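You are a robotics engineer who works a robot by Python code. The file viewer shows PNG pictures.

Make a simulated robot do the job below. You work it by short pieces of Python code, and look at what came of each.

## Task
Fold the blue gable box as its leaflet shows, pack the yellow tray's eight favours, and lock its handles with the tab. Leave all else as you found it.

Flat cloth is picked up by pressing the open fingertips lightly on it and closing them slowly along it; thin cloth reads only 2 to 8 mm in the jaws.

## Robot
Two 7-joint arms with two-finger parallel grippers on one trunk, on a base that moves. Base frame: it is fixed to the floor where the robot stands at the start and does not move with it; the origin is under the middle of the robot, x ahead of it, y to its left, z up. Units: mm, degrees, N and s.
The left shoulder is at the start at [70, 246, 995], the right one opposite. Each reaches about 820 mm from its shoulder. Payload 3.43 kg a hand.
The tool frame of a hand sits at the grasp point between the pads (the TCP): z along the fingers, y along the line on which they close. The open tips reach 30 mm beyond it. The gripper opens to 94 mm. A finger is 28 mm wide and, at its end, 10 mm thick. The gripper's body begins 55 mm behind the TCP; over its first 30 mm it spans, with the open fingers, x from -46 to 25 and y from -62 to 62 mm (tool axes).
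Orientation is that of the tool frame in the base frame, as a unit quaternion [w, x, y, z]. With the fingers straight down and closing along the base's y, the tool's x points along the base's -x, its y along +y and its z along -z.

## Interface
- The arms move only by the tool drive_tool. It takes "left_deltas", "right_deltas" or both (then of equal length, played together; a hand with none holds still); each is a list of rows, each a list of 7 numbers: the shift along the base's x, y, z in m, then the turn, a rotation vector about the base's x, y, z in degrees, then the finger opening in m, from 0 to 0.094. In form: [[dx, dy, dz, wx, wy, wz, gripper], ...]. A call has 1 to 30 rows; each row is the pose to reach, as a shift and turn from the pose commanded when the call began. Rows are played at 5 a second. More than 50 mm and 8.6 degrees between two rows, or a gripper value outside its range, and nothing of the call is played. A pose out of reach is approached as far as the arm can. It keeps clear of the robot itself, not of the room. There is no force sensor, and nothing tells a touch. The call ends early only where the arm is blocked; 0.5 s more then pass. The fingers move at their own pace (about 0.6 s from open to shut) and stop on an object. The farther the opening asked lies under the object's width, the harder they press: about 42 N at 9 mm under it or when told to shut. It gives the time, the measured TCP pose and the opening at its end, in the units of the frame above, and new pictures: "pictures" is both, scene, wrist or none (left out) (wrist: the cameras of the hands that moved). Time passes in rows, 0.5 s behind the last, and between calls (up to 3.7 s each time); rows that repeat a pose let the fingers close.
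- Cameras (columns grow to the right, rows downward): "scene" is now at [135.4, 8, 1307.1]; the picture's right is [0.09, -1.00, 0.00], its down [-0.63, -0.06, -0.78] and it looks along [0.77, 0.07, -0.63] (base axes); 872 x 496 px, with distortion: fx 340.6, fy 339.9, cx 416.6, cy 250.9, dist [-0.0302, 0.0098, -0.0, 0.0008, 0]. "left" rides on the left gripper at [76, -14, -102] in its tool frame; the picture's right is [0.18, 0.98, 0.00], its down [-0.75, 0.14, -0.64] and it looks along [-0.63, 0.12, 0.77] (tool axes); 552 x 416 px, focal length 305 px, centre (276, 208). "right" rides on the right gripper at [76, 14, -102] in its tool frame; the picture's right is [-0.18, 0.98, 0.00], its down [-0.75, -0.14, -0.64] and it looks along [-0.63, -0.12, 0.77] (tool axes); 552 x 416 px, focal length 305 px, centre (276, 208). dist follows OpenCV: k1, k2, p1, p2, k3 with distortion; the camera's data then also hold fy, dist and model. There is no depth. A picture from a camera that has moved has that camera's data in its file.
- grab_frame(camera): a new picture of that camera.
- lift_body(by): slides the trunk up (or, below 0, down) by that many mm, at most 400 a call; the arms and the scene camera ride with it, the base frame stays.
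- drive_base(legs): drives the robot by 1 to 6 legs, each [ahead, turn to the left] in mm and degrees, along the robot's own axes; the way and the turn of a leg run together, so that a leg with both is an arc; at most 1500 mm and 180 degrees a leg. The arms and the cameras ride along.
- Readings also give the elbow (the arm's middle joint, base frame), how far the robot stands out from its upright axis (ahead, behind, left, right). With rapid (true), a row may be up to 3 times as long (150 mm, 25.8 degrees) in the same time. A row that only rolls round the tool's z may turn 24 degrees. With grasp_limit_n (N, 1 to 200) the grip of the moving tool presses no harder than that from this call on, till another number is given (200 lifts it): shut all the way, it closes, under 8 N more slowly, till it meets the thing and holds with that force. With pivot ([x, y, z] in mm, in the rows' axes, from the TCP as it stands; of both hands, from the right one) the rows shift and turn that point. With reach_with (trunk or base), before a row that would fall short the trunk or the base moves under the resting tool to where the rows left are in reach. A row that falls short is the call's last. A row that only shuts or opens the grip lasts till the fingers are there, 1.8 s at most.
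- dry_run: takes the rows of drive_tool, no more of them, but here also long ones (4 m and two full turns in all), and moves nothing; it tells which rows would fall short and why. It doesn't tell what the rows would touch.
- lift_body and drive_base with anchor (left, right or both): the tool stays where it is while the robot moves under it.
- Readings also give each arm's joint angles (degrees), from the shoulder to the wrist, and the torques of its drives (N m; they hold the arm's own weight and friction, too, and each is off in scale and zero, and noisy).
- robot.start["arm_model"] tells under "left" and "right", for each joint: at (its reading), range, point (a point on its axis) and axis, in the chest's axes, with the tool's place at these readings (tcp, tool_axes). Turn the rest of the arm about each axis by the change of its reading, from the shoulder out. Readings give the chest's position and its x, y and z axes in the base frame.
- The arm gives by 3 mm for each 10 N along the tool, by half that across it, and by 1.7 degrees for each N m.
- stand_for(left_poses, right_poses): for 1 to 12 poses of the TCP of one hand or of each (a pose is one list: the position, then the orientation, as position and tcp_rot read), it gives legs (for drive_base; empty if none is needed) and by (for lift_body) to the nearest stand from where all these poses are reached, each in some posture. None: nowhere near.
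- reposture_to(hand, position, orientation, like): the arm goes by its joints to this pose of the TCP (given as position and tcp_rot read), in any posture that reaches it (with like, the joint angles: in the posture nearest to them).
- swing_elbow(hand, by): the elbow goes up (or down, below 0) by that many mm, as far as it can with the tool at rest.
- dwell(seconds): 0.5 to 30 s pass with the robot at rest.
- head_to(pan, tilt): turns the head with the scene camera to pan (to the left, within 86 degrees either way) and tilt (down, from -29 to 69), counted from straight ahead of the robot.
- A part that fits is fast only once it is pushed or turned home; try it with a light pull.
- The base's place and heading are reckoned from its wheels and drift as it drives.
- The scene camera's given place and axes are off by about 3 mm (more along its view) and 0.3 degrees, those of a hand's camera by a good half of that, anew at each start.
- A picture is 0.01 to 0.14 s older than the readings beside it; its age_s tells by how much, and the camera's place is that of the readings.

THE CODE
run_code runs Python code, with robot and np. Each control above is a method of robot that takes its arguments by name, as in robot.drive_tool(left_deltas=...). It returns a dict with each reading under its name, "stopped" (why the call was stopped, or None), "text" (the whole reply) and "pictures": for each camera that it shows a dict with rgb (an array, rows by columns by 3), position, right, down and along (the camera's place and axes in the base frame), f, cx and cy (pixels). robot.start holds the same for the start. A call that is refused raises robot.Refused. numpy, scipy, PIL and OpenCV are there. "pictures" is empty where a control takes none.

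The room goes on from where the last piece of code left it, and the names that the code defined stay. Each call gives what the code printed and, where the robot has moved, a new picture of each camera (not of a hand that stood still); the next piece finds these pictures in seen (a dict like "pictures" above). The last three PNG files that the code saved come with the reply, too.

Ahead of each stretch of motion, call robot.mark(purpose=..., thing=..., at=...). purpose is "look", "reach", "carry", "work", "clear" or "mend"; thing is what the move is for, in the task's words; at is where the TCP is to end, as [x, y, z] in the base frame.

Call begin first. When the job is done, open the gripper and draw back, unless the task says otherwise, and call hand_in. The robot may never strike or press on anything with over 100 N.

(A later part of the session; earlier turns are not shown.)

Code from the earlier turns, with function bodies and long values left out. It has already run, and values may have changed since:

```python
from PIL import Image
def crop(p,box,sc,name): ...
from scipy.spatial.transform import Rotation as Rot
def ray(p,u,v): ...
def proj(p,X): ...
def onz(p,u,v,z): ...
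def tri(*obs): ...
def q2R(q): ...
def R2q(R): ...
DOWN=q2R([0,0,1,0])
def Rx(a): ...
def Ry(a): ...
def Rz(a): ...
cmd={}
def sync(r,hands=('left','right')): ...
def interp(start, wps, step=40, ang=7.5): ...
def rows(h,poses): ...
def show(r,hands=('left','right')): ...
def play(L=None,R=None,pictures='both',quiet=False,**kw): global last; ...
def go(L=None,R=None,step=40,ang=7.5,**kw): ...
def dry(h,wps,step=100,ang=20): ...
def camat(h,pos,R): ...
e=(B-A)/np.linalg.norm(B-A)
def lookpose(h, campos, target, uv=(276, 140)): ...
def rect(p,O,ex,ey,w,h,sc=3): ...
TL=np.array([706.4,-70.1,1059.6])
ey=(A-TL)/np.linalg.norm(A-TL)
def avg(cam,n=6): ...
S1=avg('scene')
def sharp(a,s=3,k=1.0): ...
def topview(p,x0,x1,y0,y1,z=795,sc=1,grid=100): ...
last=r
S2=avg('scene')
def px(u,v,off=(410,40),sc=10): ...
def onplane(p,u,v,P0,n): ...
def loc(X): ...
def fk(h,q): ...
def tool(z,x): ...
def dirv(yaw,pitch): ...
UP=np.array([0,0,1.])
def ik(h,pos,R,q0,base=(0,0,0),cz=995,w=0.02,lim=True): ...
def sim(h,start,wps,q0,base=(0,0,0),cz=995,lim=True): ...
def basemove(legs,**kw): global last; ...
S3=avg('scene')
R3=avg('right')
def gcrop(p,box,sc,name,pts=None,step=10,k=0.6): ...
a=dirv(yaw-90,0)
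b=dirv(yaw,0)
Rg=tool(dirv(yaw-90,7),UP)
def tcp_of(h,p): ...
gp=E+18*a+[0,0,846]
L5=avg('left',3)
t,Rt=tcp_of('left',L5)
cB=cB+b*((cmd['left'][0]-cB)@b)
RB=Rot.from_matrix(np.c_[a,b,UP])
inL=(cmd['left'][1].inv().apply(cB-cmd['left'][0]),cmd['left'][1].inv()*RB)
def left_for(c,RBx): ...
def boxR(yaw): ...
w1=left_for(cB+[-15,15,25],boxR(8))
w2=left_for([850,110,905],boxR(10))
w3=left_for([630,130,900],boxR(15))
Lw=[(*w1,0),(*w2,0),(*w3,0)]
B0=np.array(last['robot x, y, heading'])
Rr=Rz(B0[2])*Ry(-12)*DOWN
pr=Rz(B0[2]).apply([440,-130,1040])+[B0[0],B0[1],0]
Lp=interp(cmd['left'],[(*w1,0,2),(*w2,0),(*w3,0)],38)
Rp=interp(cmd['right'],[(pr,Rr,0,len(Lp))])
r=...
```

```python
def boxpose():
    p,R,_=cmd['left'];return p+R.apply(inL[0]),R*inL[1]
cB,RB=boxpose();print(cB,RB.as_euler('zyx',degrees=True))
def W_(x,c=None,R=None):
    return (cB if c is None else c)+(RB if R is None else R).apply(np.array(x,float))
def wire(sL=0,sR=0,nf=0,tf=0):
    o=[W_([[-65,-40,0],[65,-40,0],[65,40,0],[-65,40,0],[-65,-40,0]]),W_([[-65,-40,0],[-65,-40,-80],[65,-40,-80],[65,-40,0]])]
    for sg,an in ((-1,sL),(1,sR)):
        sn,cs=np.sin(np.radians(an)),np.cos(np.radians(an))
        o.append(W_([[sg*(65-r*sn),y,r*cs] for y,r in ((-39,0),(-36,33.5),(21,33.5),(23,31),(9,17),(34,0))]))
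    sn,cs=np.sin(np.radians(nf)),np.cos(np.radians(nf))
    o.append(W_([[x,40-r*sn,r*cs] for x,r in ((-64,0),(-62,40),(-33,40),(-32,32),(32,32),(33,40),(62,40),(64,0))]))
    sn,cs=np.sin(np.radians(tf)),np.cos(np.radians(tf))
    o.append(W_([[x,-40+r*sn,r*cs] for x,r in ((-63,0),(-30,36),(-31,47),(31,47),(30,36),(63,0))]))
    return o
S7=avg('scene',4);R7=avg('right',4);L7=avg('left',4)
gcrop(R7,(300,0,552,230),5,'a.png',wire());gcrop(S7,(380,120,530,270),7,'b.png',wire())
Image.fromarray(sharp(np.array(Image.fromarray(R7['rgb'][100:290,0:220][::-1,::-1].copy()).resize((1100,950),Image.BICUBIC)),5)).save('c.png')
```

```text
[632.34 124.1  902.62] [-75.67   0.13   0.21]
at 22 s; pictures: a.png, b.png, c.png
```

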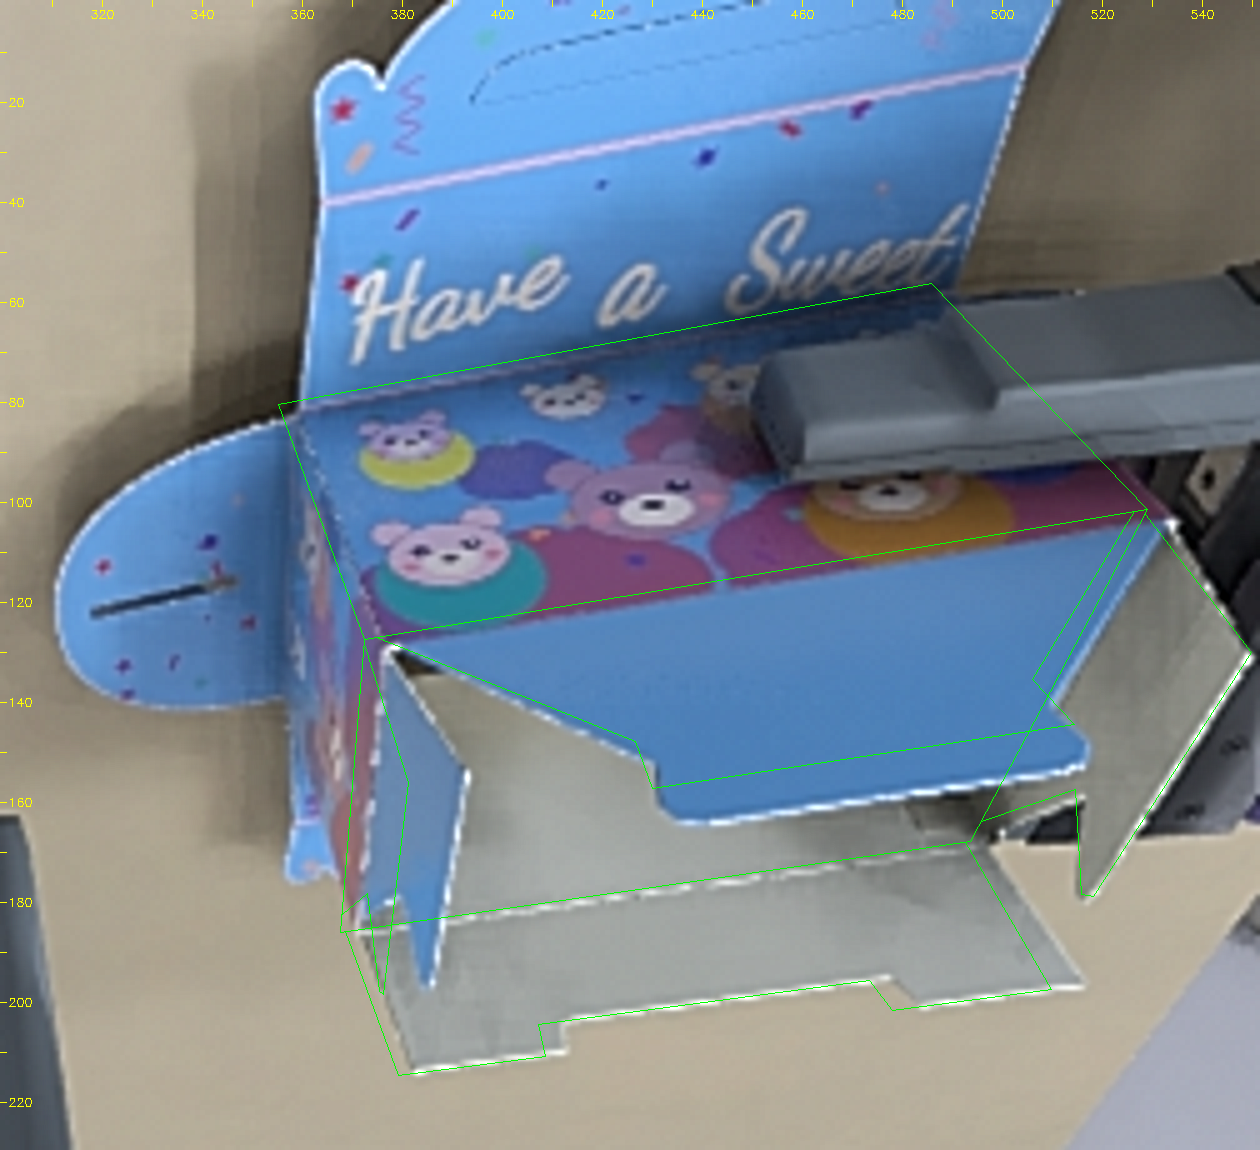

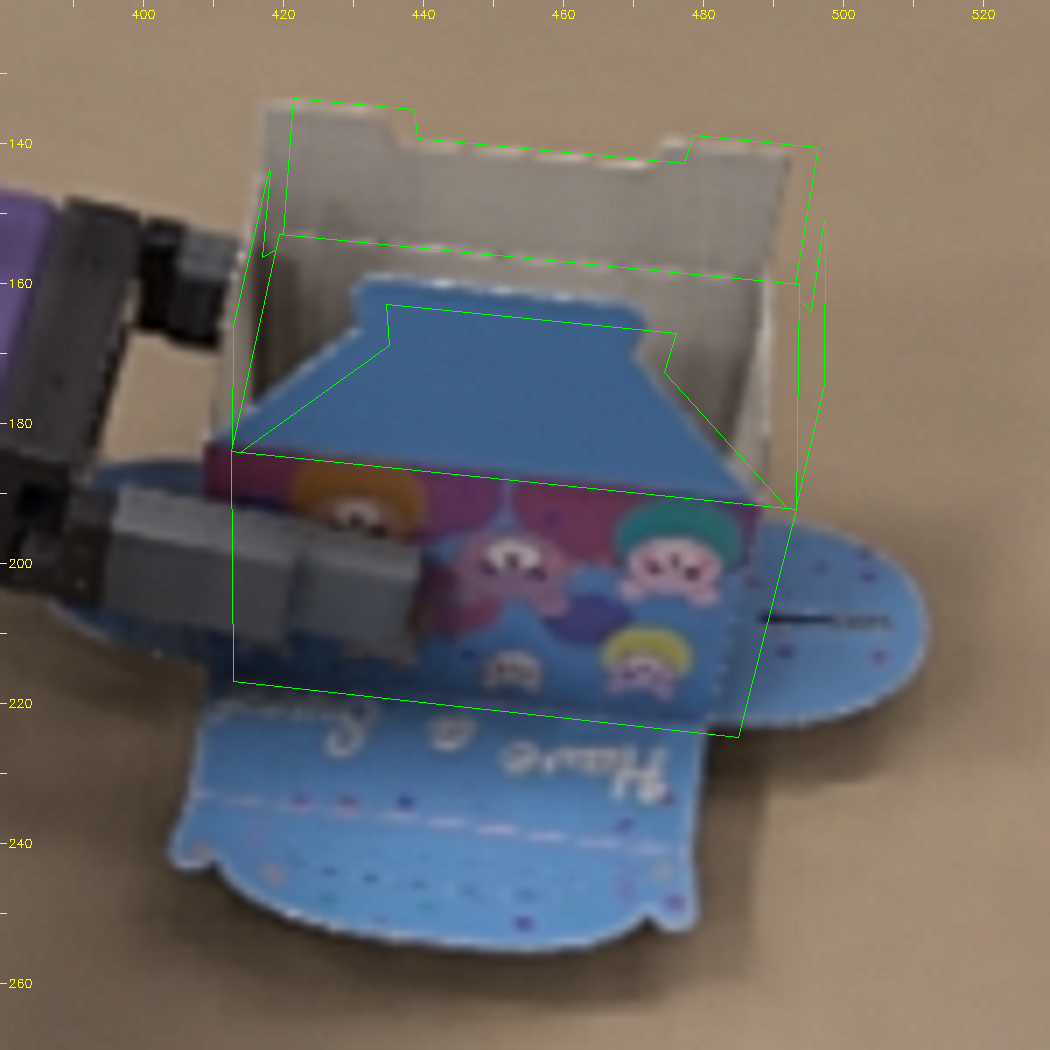

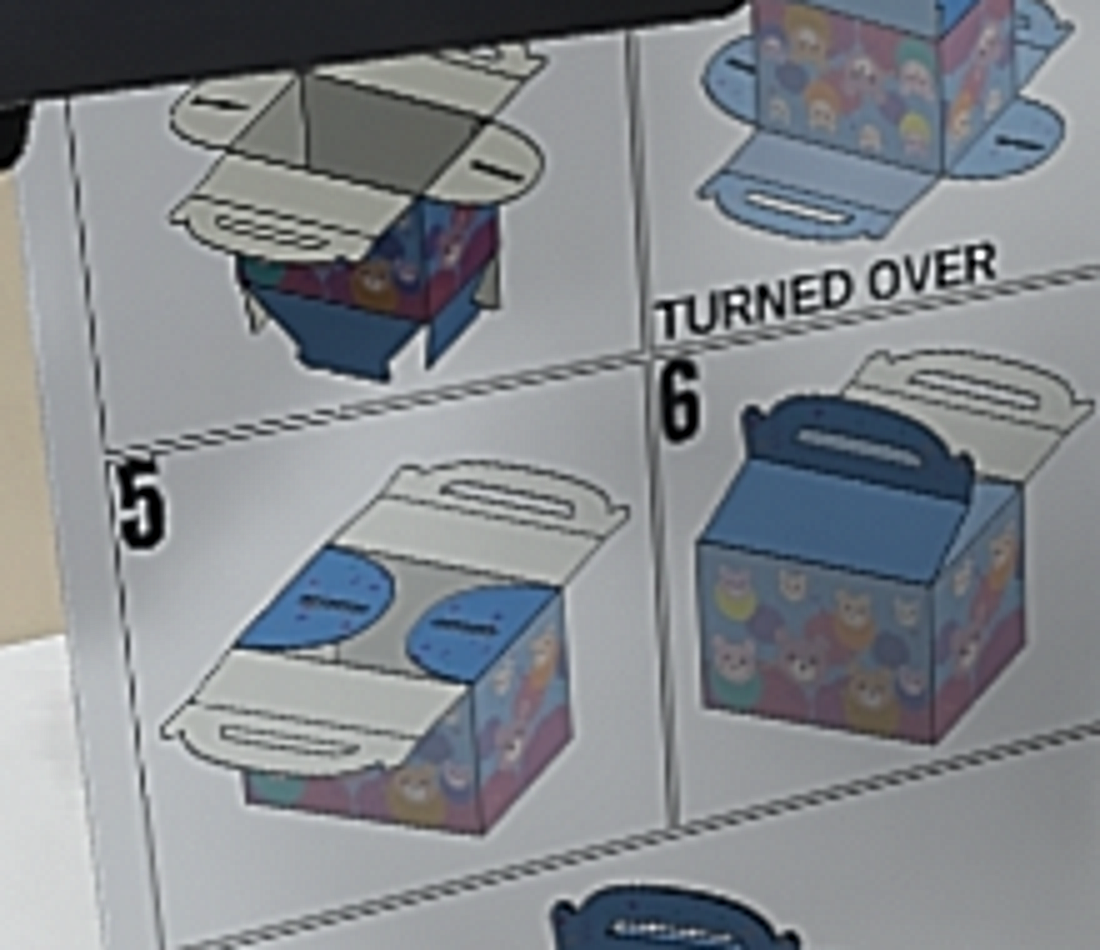

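```python
wl=left_for([603,103,879],boxR(15))
cB0=np.array([603,103,879.])+Rz(15).apply([0,3,0]);RB=boxR(15);cB=cB0
a=RB.as_matrix()[:,0];b=RB.as_matrix()[:,1]
Rf=Rz(15)*Ry(-12)*DOWN
def tip(x,R,g=0,n=None):
    p=W_(x)-30*R.apply([0,0,1]);return (p,R,g) if n is None else (p,R,g,n)
robot.mark(purpose='reach',thing='right base flap of the box',at=tip([88,-14,24],Rf)[0].tolist())
Lp=interp(cmd['left'],[(wl[0]+[0,0,12],wl[1],0),(*wl,0,2)])
Rp=interp(cmd['right'],[tip([95,-14,70],Rf),tip([88,-14,24],Rf,0,2)])
r=play(Lp,Rp)
S8=avg('scene',3);R8=avg('right',3);L8=avg('left',3)
gcrop(R8,(200,0,552,260),3.5,'a.png',wire(0,10));gcrop(S8,(380,120,560,270),6,'b.png',wire(0,10))
```

```text
left [591.1, 145.3, 846.7] w 82.3 z [0.26, -0.96, -0.13] x [0.03, -0.12, 0.99] J [123.3, 8.7, 10.4, 91.1, 102.9, -87.3, 60.3] elb [325.7, 328.4, 1128.8] err [-0.12 -1.65 -0.3 ]
right [605.2, 16.9, 931.6] w 0.2 z [0.21, 0.05, -0.98] x [-0.94, -0.25, -0.21] J [137.2, 24.2, 53.9, 98.7, -36.3, -81.0, 81.1] elb [428.6, -292.5, 1184.7] err [-0.25  1.24 -0.74]
t 23.7 stopped None chest [83.7, -27.8, 994.3] base [81.8, -31.7, 14.7]
at 24 s; pictures: scene, right, left, a.png, b.png
```

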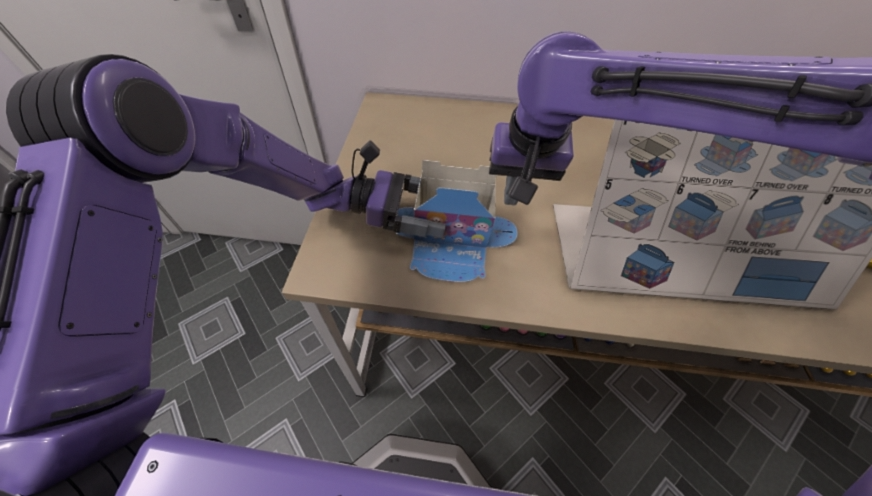

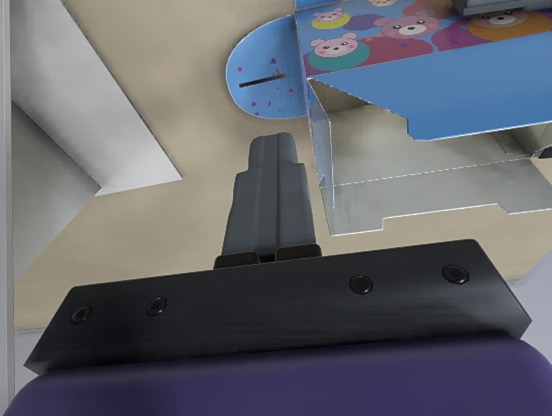

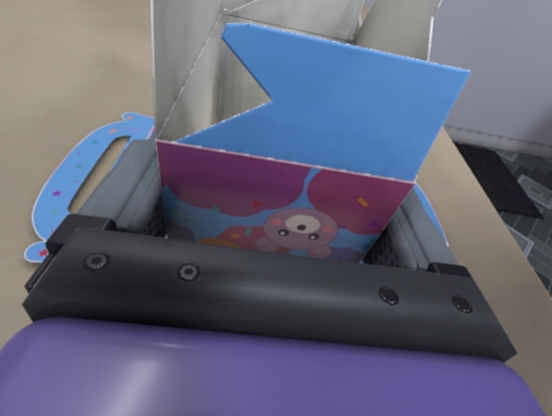

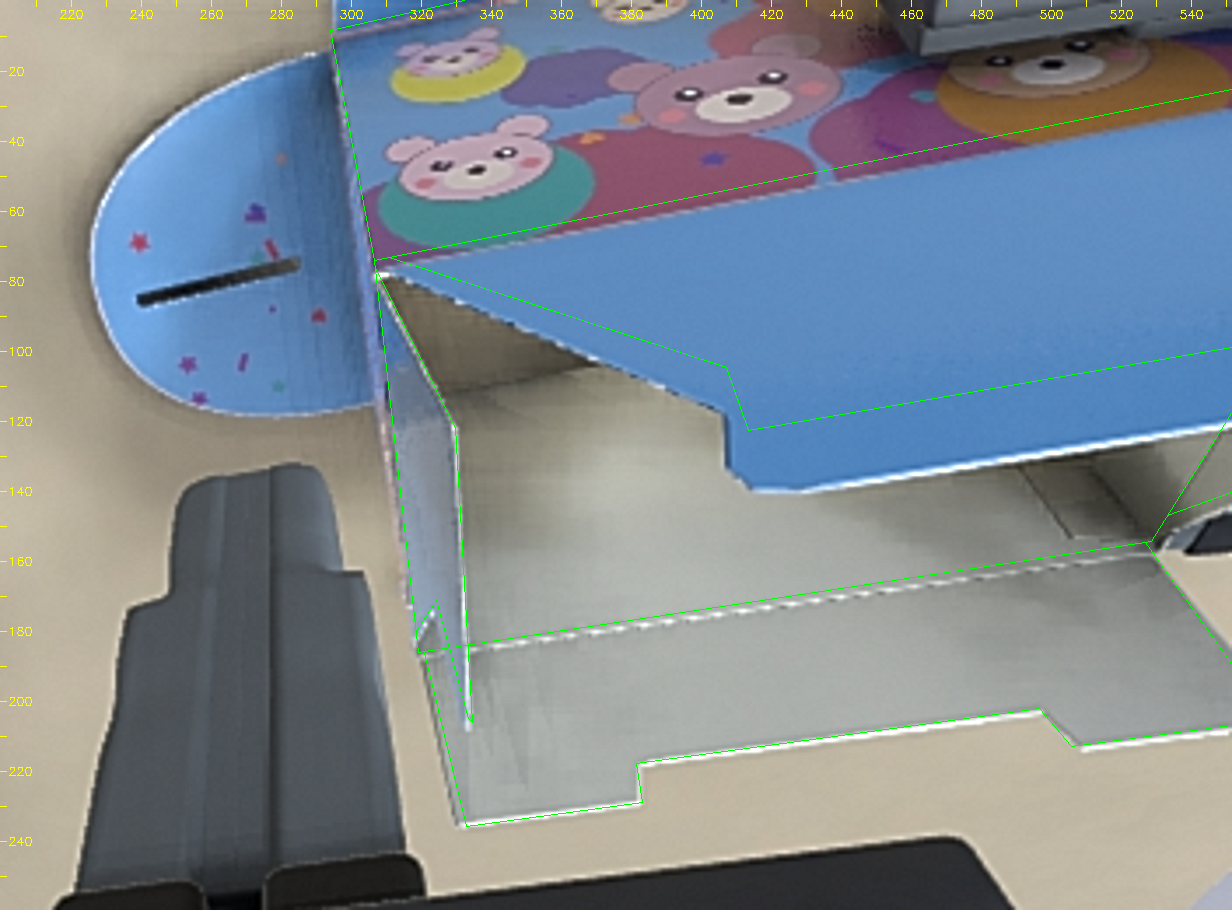

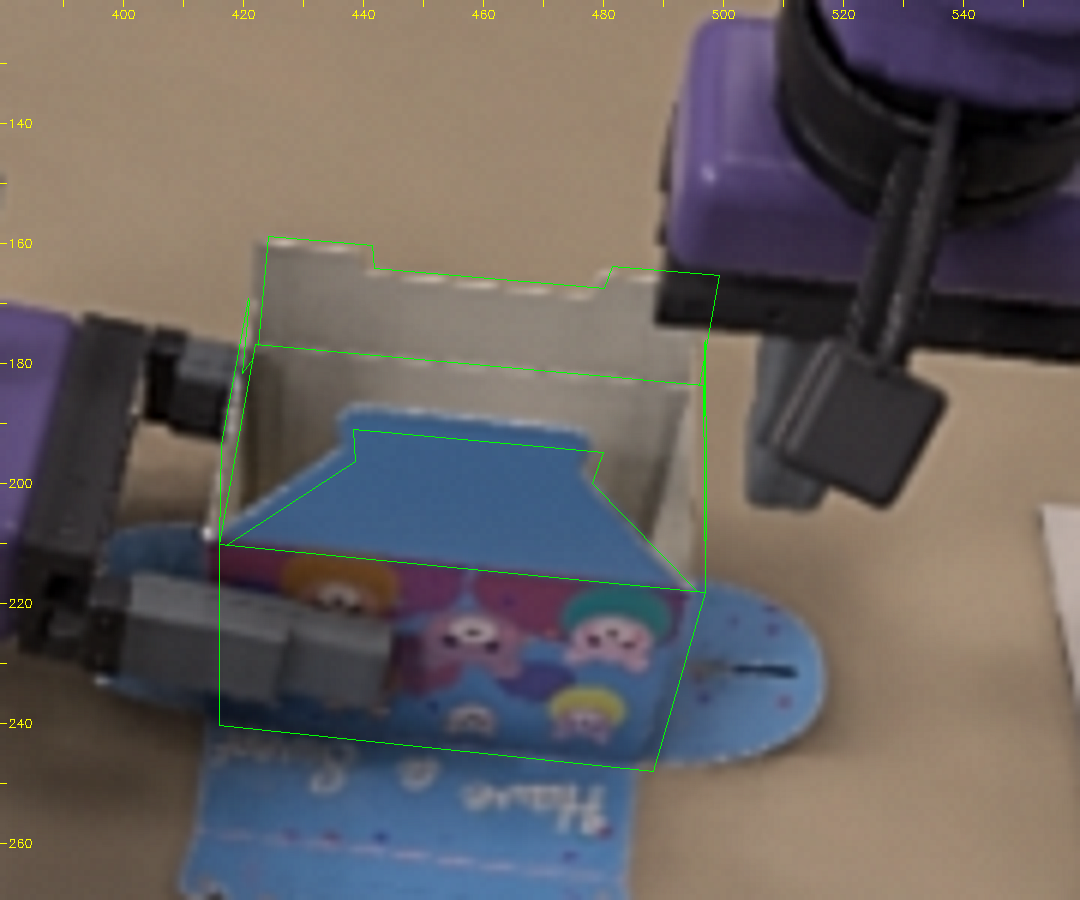

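```python
cB=cB+1.0*b
def sidefold(sg,zend=-2,bb=-6):
    pts=[(-6,24),(4,21),(13,15),(21,9),(27,3),(29,zend)]
    return [tip([sg*(65-s_),bb,z],Rf) for s_,z in pts]
robot.mark(purpose='work',thing='right base flap of the box',at=sidefold(1)[-1][0].tolist())
r=go(R=sidefold(1))
R9=r['pictures']['right'];gcrop(R9,(150,0,502,260),3.5,'a.png',wire(0,100,0,7))
```

```text
right [601.7, 70.2, 906.9] w 0.2 z [0.21, 0.05, -0.98] x [-0.94, -0.25, -0.21] J [132.5, 14.9, 55.3, 92.2, -36.8, -78.2, 83.4] elb [441.0, -244.8, 1173.7] err [1.01 1.98 0.56]
t 25.4 stopped None chest [83.8, -27.8, 993.9] base [81.8, -31.7, 14.7]
at 25 s; pictures: scene, right, a.png
```

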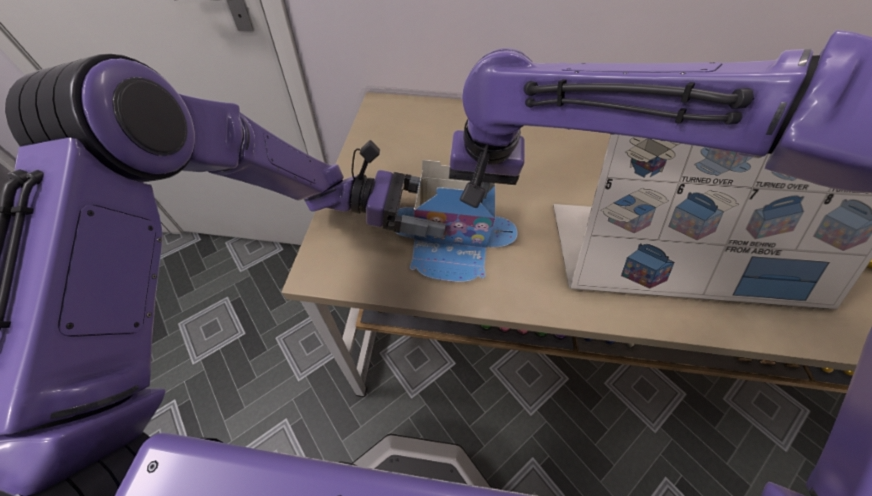

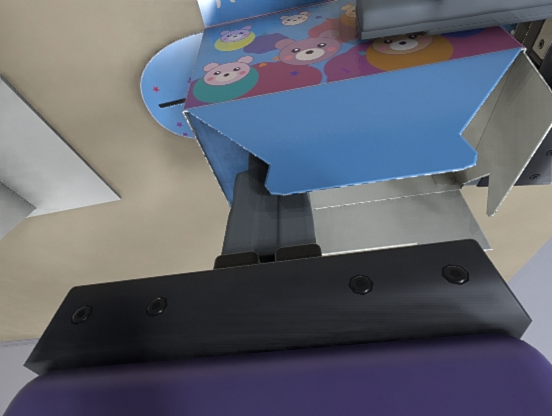

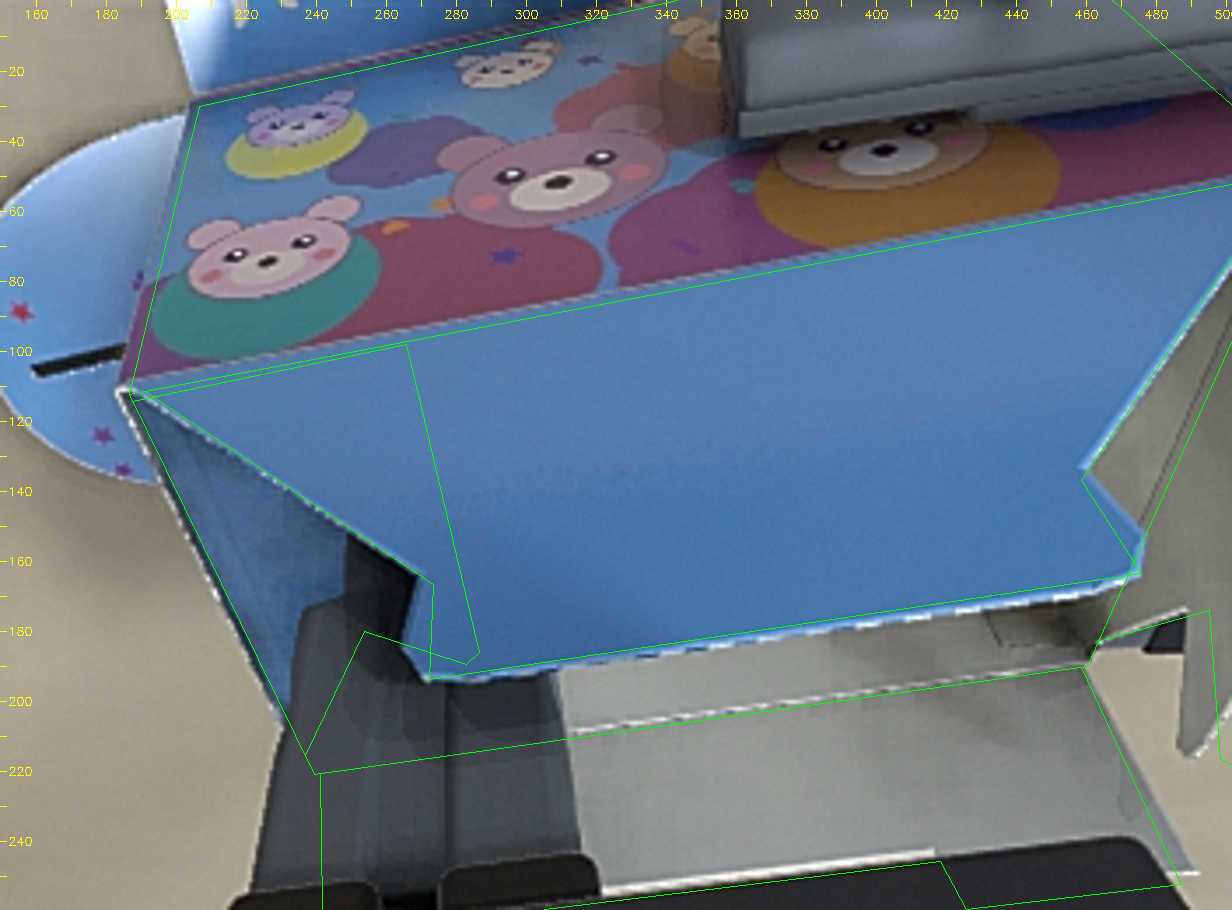

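```python
w=[tip([34,-4,25],Rf),tip([20,-4,60],Rf)]
robot.mark(purpose='reach',thing='left base flap of the box',at=w[-1][0].tolist())
r=go(R=w)
R9=avg('right',3);S9=avg('scene',3);gcrop(R9,(120,0,472,230),3.5,'a.png',wire(8,70,0,7)+[wire(8,50,0,7)[3]]);gcrop(S9,(380,120,560,270),6,'b.png')
```

```text
right [597.6, 82.6, 967.8] w 0.2 z [0.2, 0.05, -0.98] x [-0.95, -0.25, -0.21] J [136.2, 13.0, 58.5, 86.2, -28.3, -87.0, 83.4] elb [424.1, -234.2, 1192.1] err [-0.88 -1.59 -0.54]
t 26.4 stopped None chest [84.1, -27.9, 994.3] base [81.8, -31.7, 14.7]
at 27 s; pictures: scene, right, a.png, b.png
```

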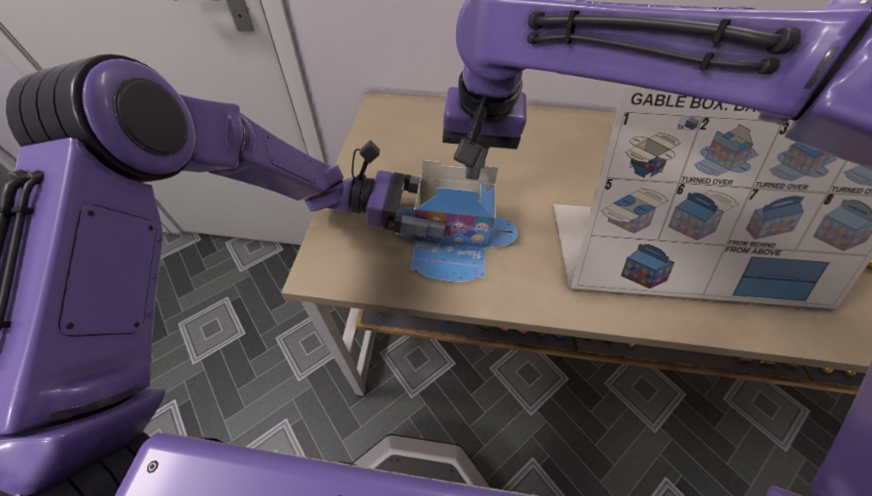

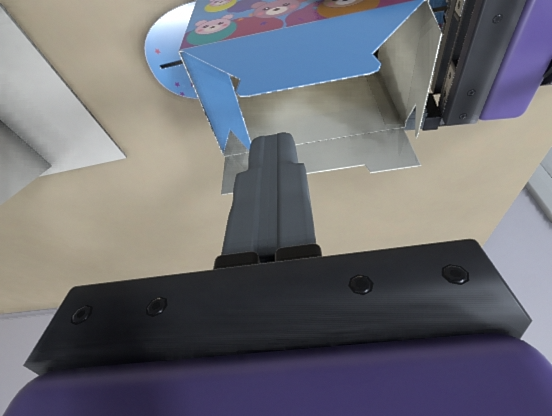

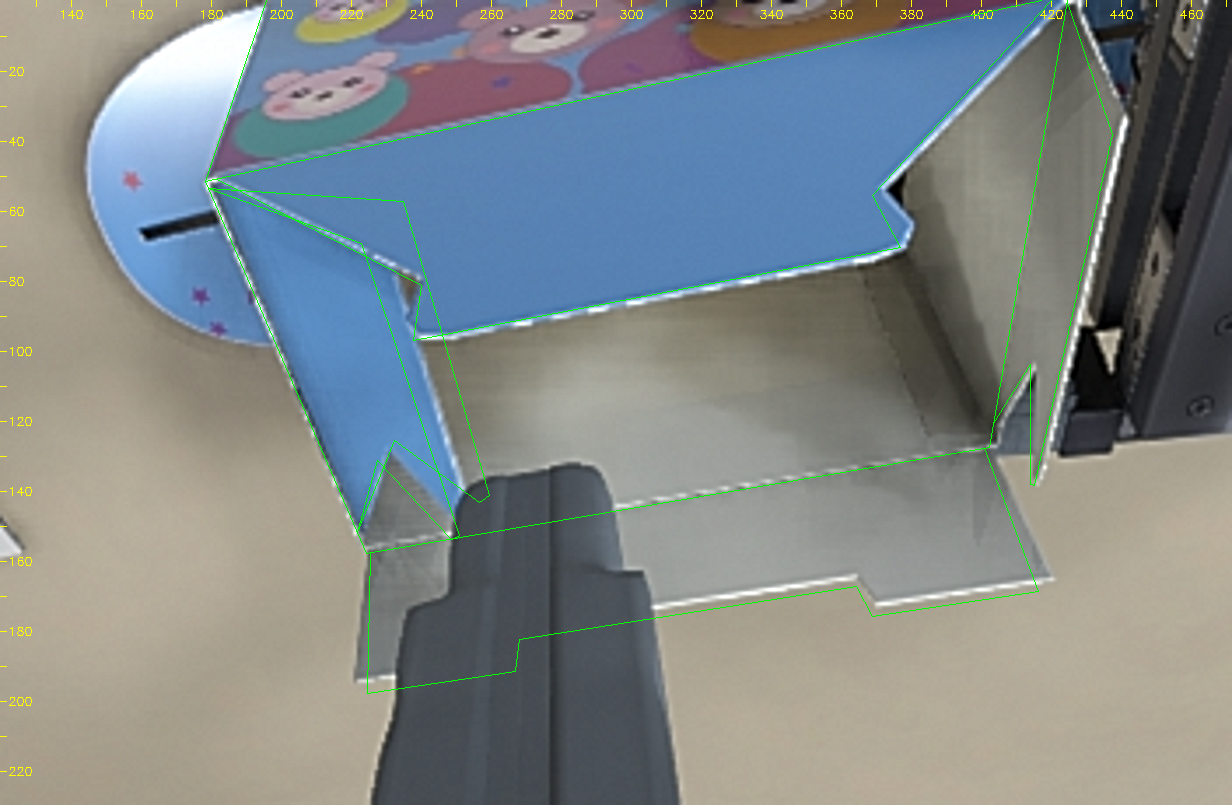

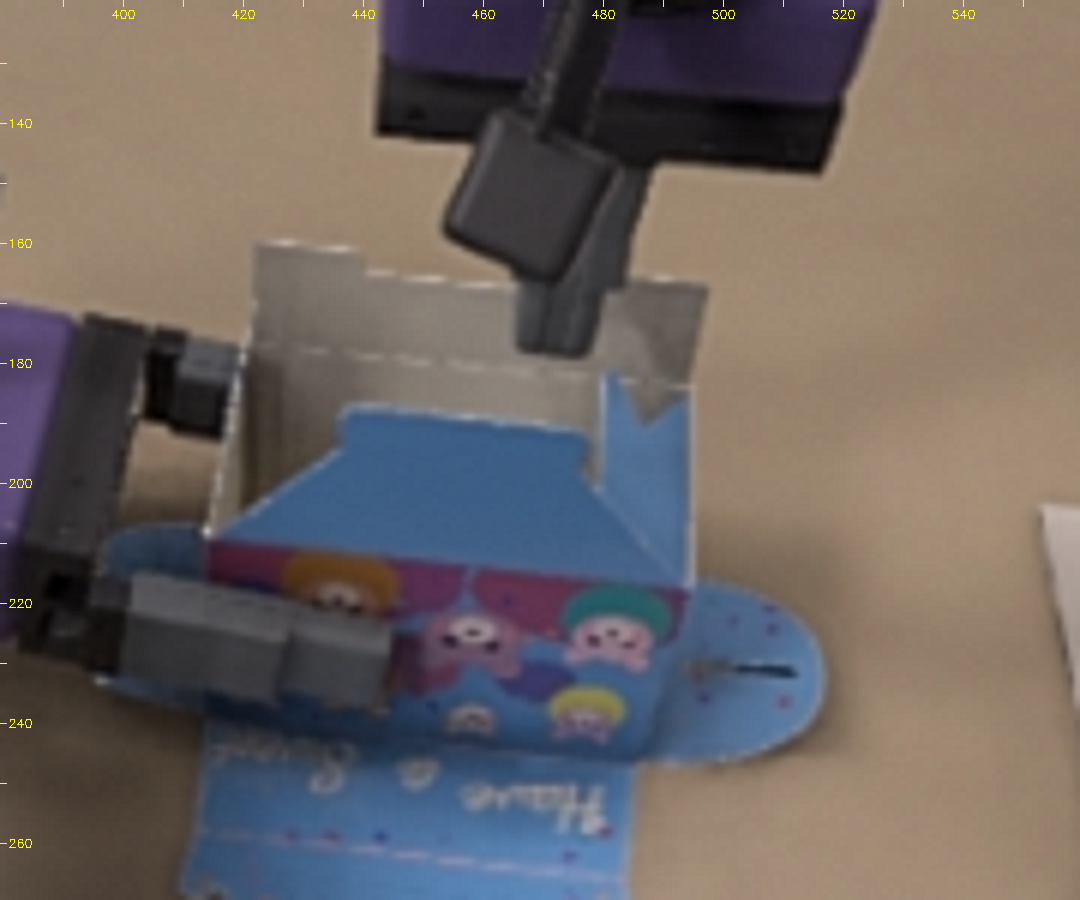

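```python
def panel(p,x0,y0,w=110,h=100,sc=6): return sharp(rect(p,TL+x0*e+y0*ey,e,ey,w,h,sc),7,1.2)
Image.fromarray(np.vstack([np.hstack([panel(S2,310,25),panel(R3,310,20)]),np.hstack([panel(S3,310,25),panel(S1,310,25)])])).save('a.png')
def B_(X): return RB.inv().apply(np.array(X)-cB)
print('tongue R',[B_(tri((R8,*u),(R9,*v))[0]) for u,v in (((414,139.5),(240,96.5)),((406,118),(240,80)))])
print('notch',[B_(tri((R8,*u),(R9,*v))[0]) for u,v in (((497.5,202.5),(364,164.5)),((508,213.5),(370,172.5)),((330,235.5),(221,194)),((307,78),(179,51.5)),((530,157.5),(403,127)))])
gcrop(R8,(290,60,552,250),5,'b.png')
```

```text
tongue R [array([ 29.86, -34.45,  48.09]), array([ 29.76, -36.11,  37.04])]
notch [array([-31.27,  36.79,  33.52]), array([-33.22,  36.91,  41.27]), array([63.24, 36.02, 40.87]), array([ 64.77, -39.28,  -0.06]), array([-64.28,  38.09,   2.94])]
at 27 s; pictures: a.png, b.png
```

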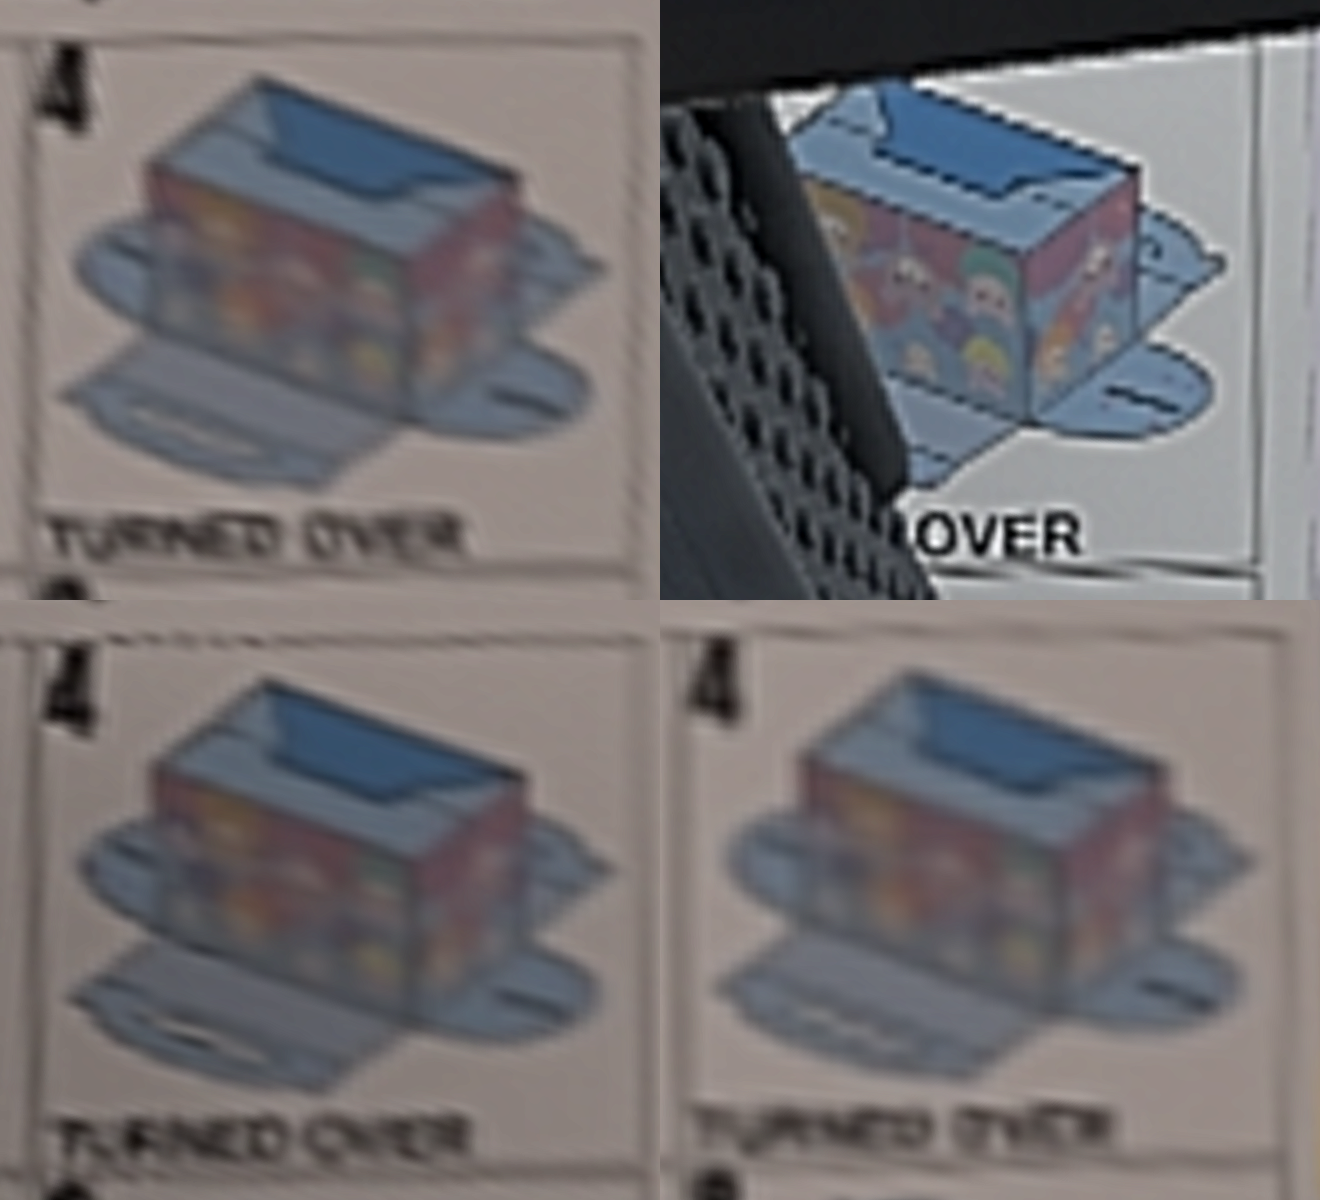

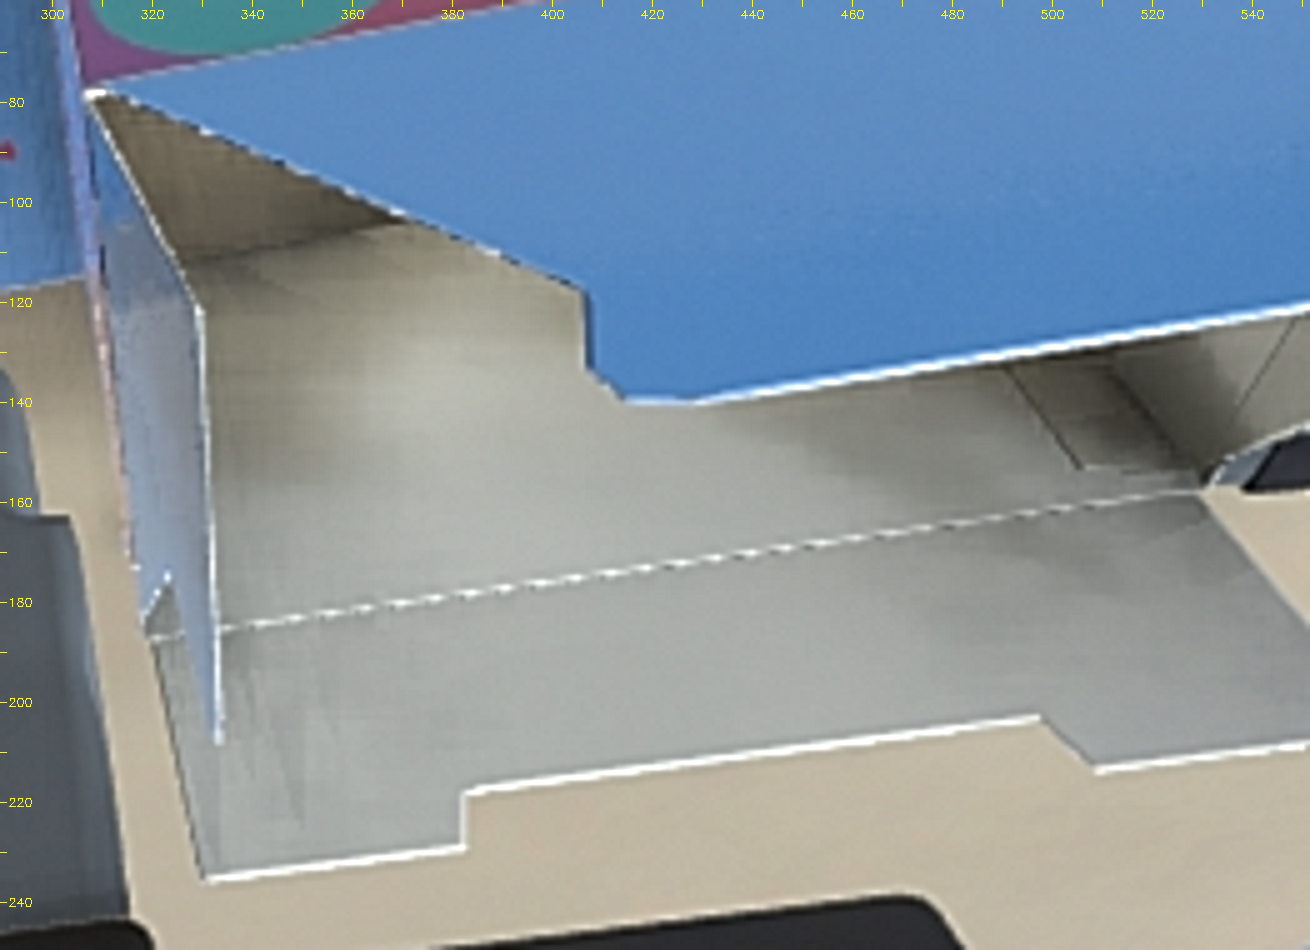

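```python
w=[tip([42,-6,28],Rf),tip([38,-6,8],Rf),tip([36.5,-6,-6],Rf),tip([36.5,-6,-16],Rf)]
robot.mark(purpose='work',thing='right base flap of the box',at=w[-1][0].tolist())
r=go(R=w);Ra=r['pictures']['right']
w=[tip([34,-4,15],Rf),tip([10,-4,58],Rf)]
robot.mark(purpose='reach',thing='left base flap of the box',at=w[-1][0].tolist())
r=go(R=w)
R10=avg('right',3);gcrop(R10,(120,0,472,230),3.5,'a.png',wire(8,90,0,7)+[wire(8,70,0,7)[3]]);gcrop(Ra,(120,0,552,260),3,'b.png',wire(8,130,0,7))
```

```text
right [602.2, 66.7, 892.8] w 0.2 z [0.21, 0.05, -0.98] x [-0.94, -0.25, -0.21] J [131.6, 15.4, 54.3, 93.6, -39.0, -76.0, 83.3] elb [445.4, -243.9, 1173.5] err [ 1.38 -1.03  0.46]
t 28.1 stopped None chest [84.1, -28.0, 995.2] base [81.8, -31.7, 14.7]
right [593.7, 94.3, 967.4] w 0.2 z [0.21, 0.05, -0.98] x [-0.94, -0.25, -0.21] J [135.9, 11.0, 58.7, 84.6, -27.7, -87.0, 83.7] elb [425.6, -225.9, 1190.4] err [-2.19  0.45  1.06]
t 29.1 stopped None chest [82.8, -28.3, 995.0] base [81.8, -31.7, 14.7]
at 29 s; pictures: scene, right, a.png, b.png
```

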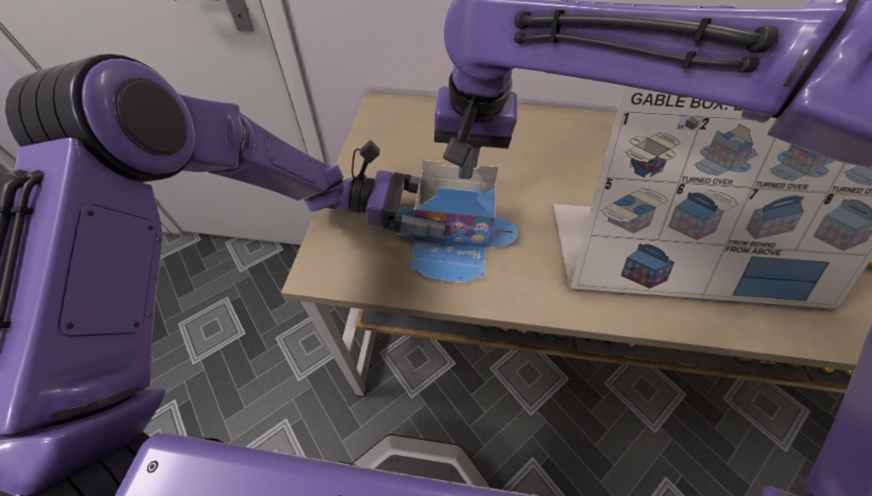

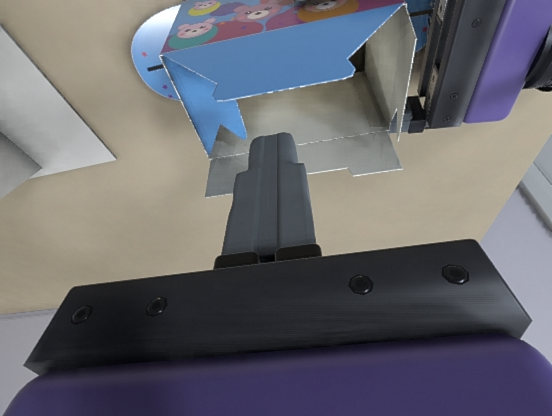

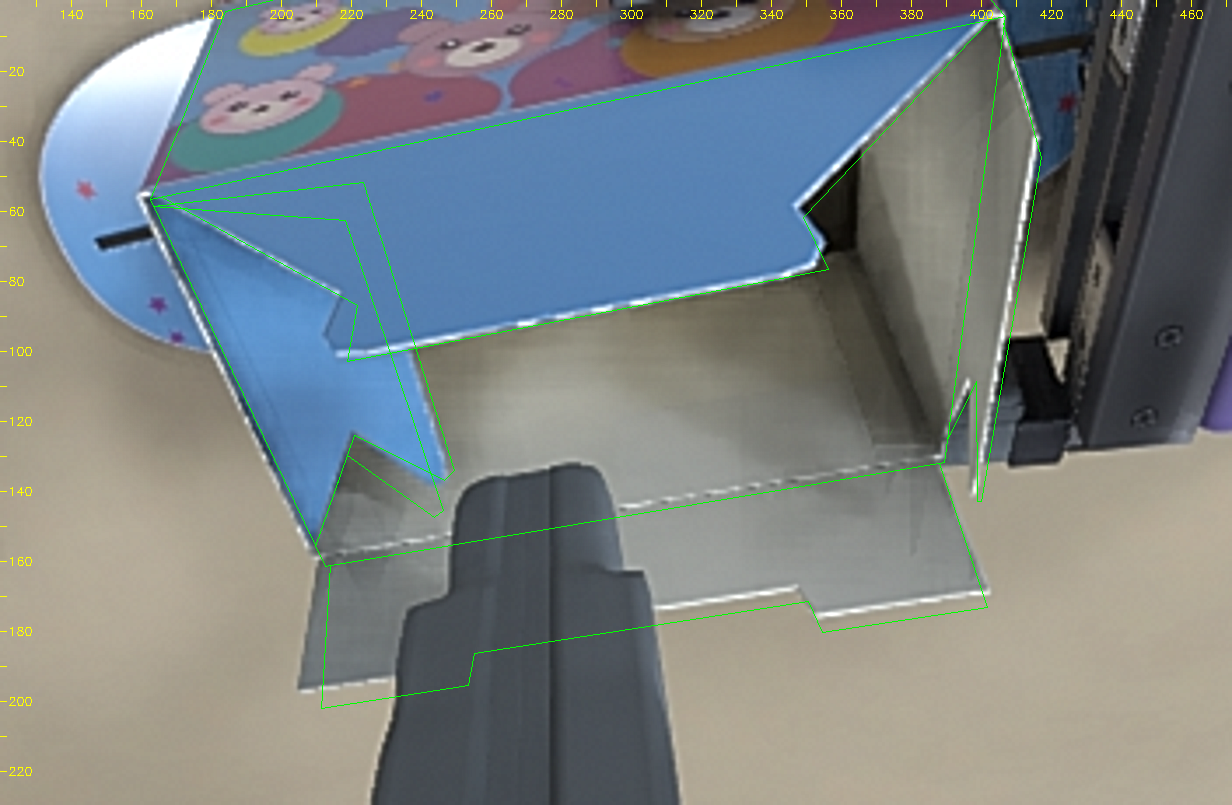

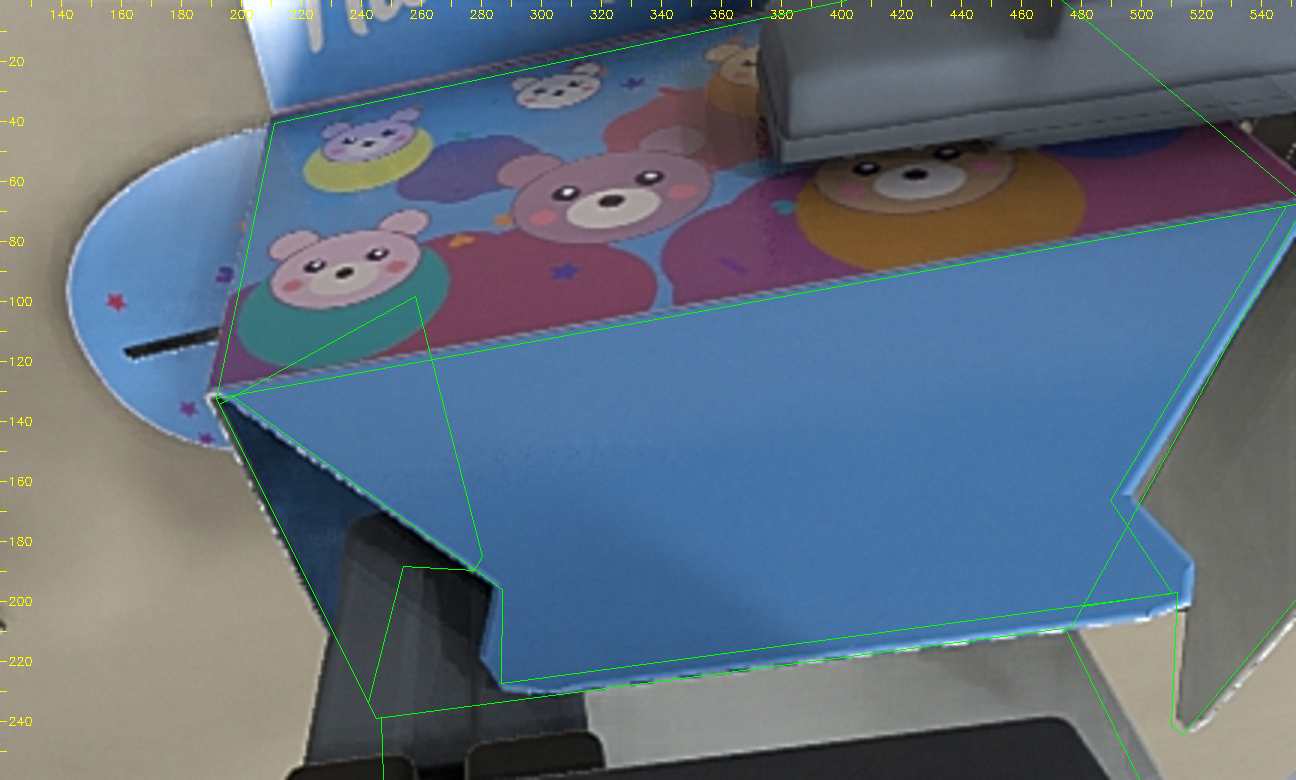

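```python
w=[tip([-50,-6,52],Rf),tip([-78,-6,44],Rf),tip([-82,-6,26],Rf)]
robot.mark(purpose='work',thing='left base flap of the box',at=tip([-36.5,-6,-16],Rf)[0].tolist())
w+=[tip([-(65-s_),-6,z],Rf) for s_,z in [(-3,23),(10,18),(20,10),(26,2),(28.5,-7),(28.5,-16.5),(28.5,-16.5)]]
w+=[tip([-33,-4,10],Rf),tip([-10,10,58],Rf)]
r=go(R=w)
R11=avg('right',3);gcrop(R11,(80,0,432,230),3.5,'a.png',wire(88,88,4,7))
```

```text
right [602.5, 116.6, 967.8] w 0.2 z [0.2, 0.05, -0.98] x [-0.95, -0.25, -0.21] J [133.7, 6.3, 58.5, 77.8, -26.2, -87.7, 82.4] elb [428.0, -198.1, 1184.3] err [-1.74 -0.19  1.46]
t 32.6 stopped None chest [83.2, -27.9, 995.6] base [81.8, -31.7, 14.7]
at 33 s; pictures: scene, right, a.png
```

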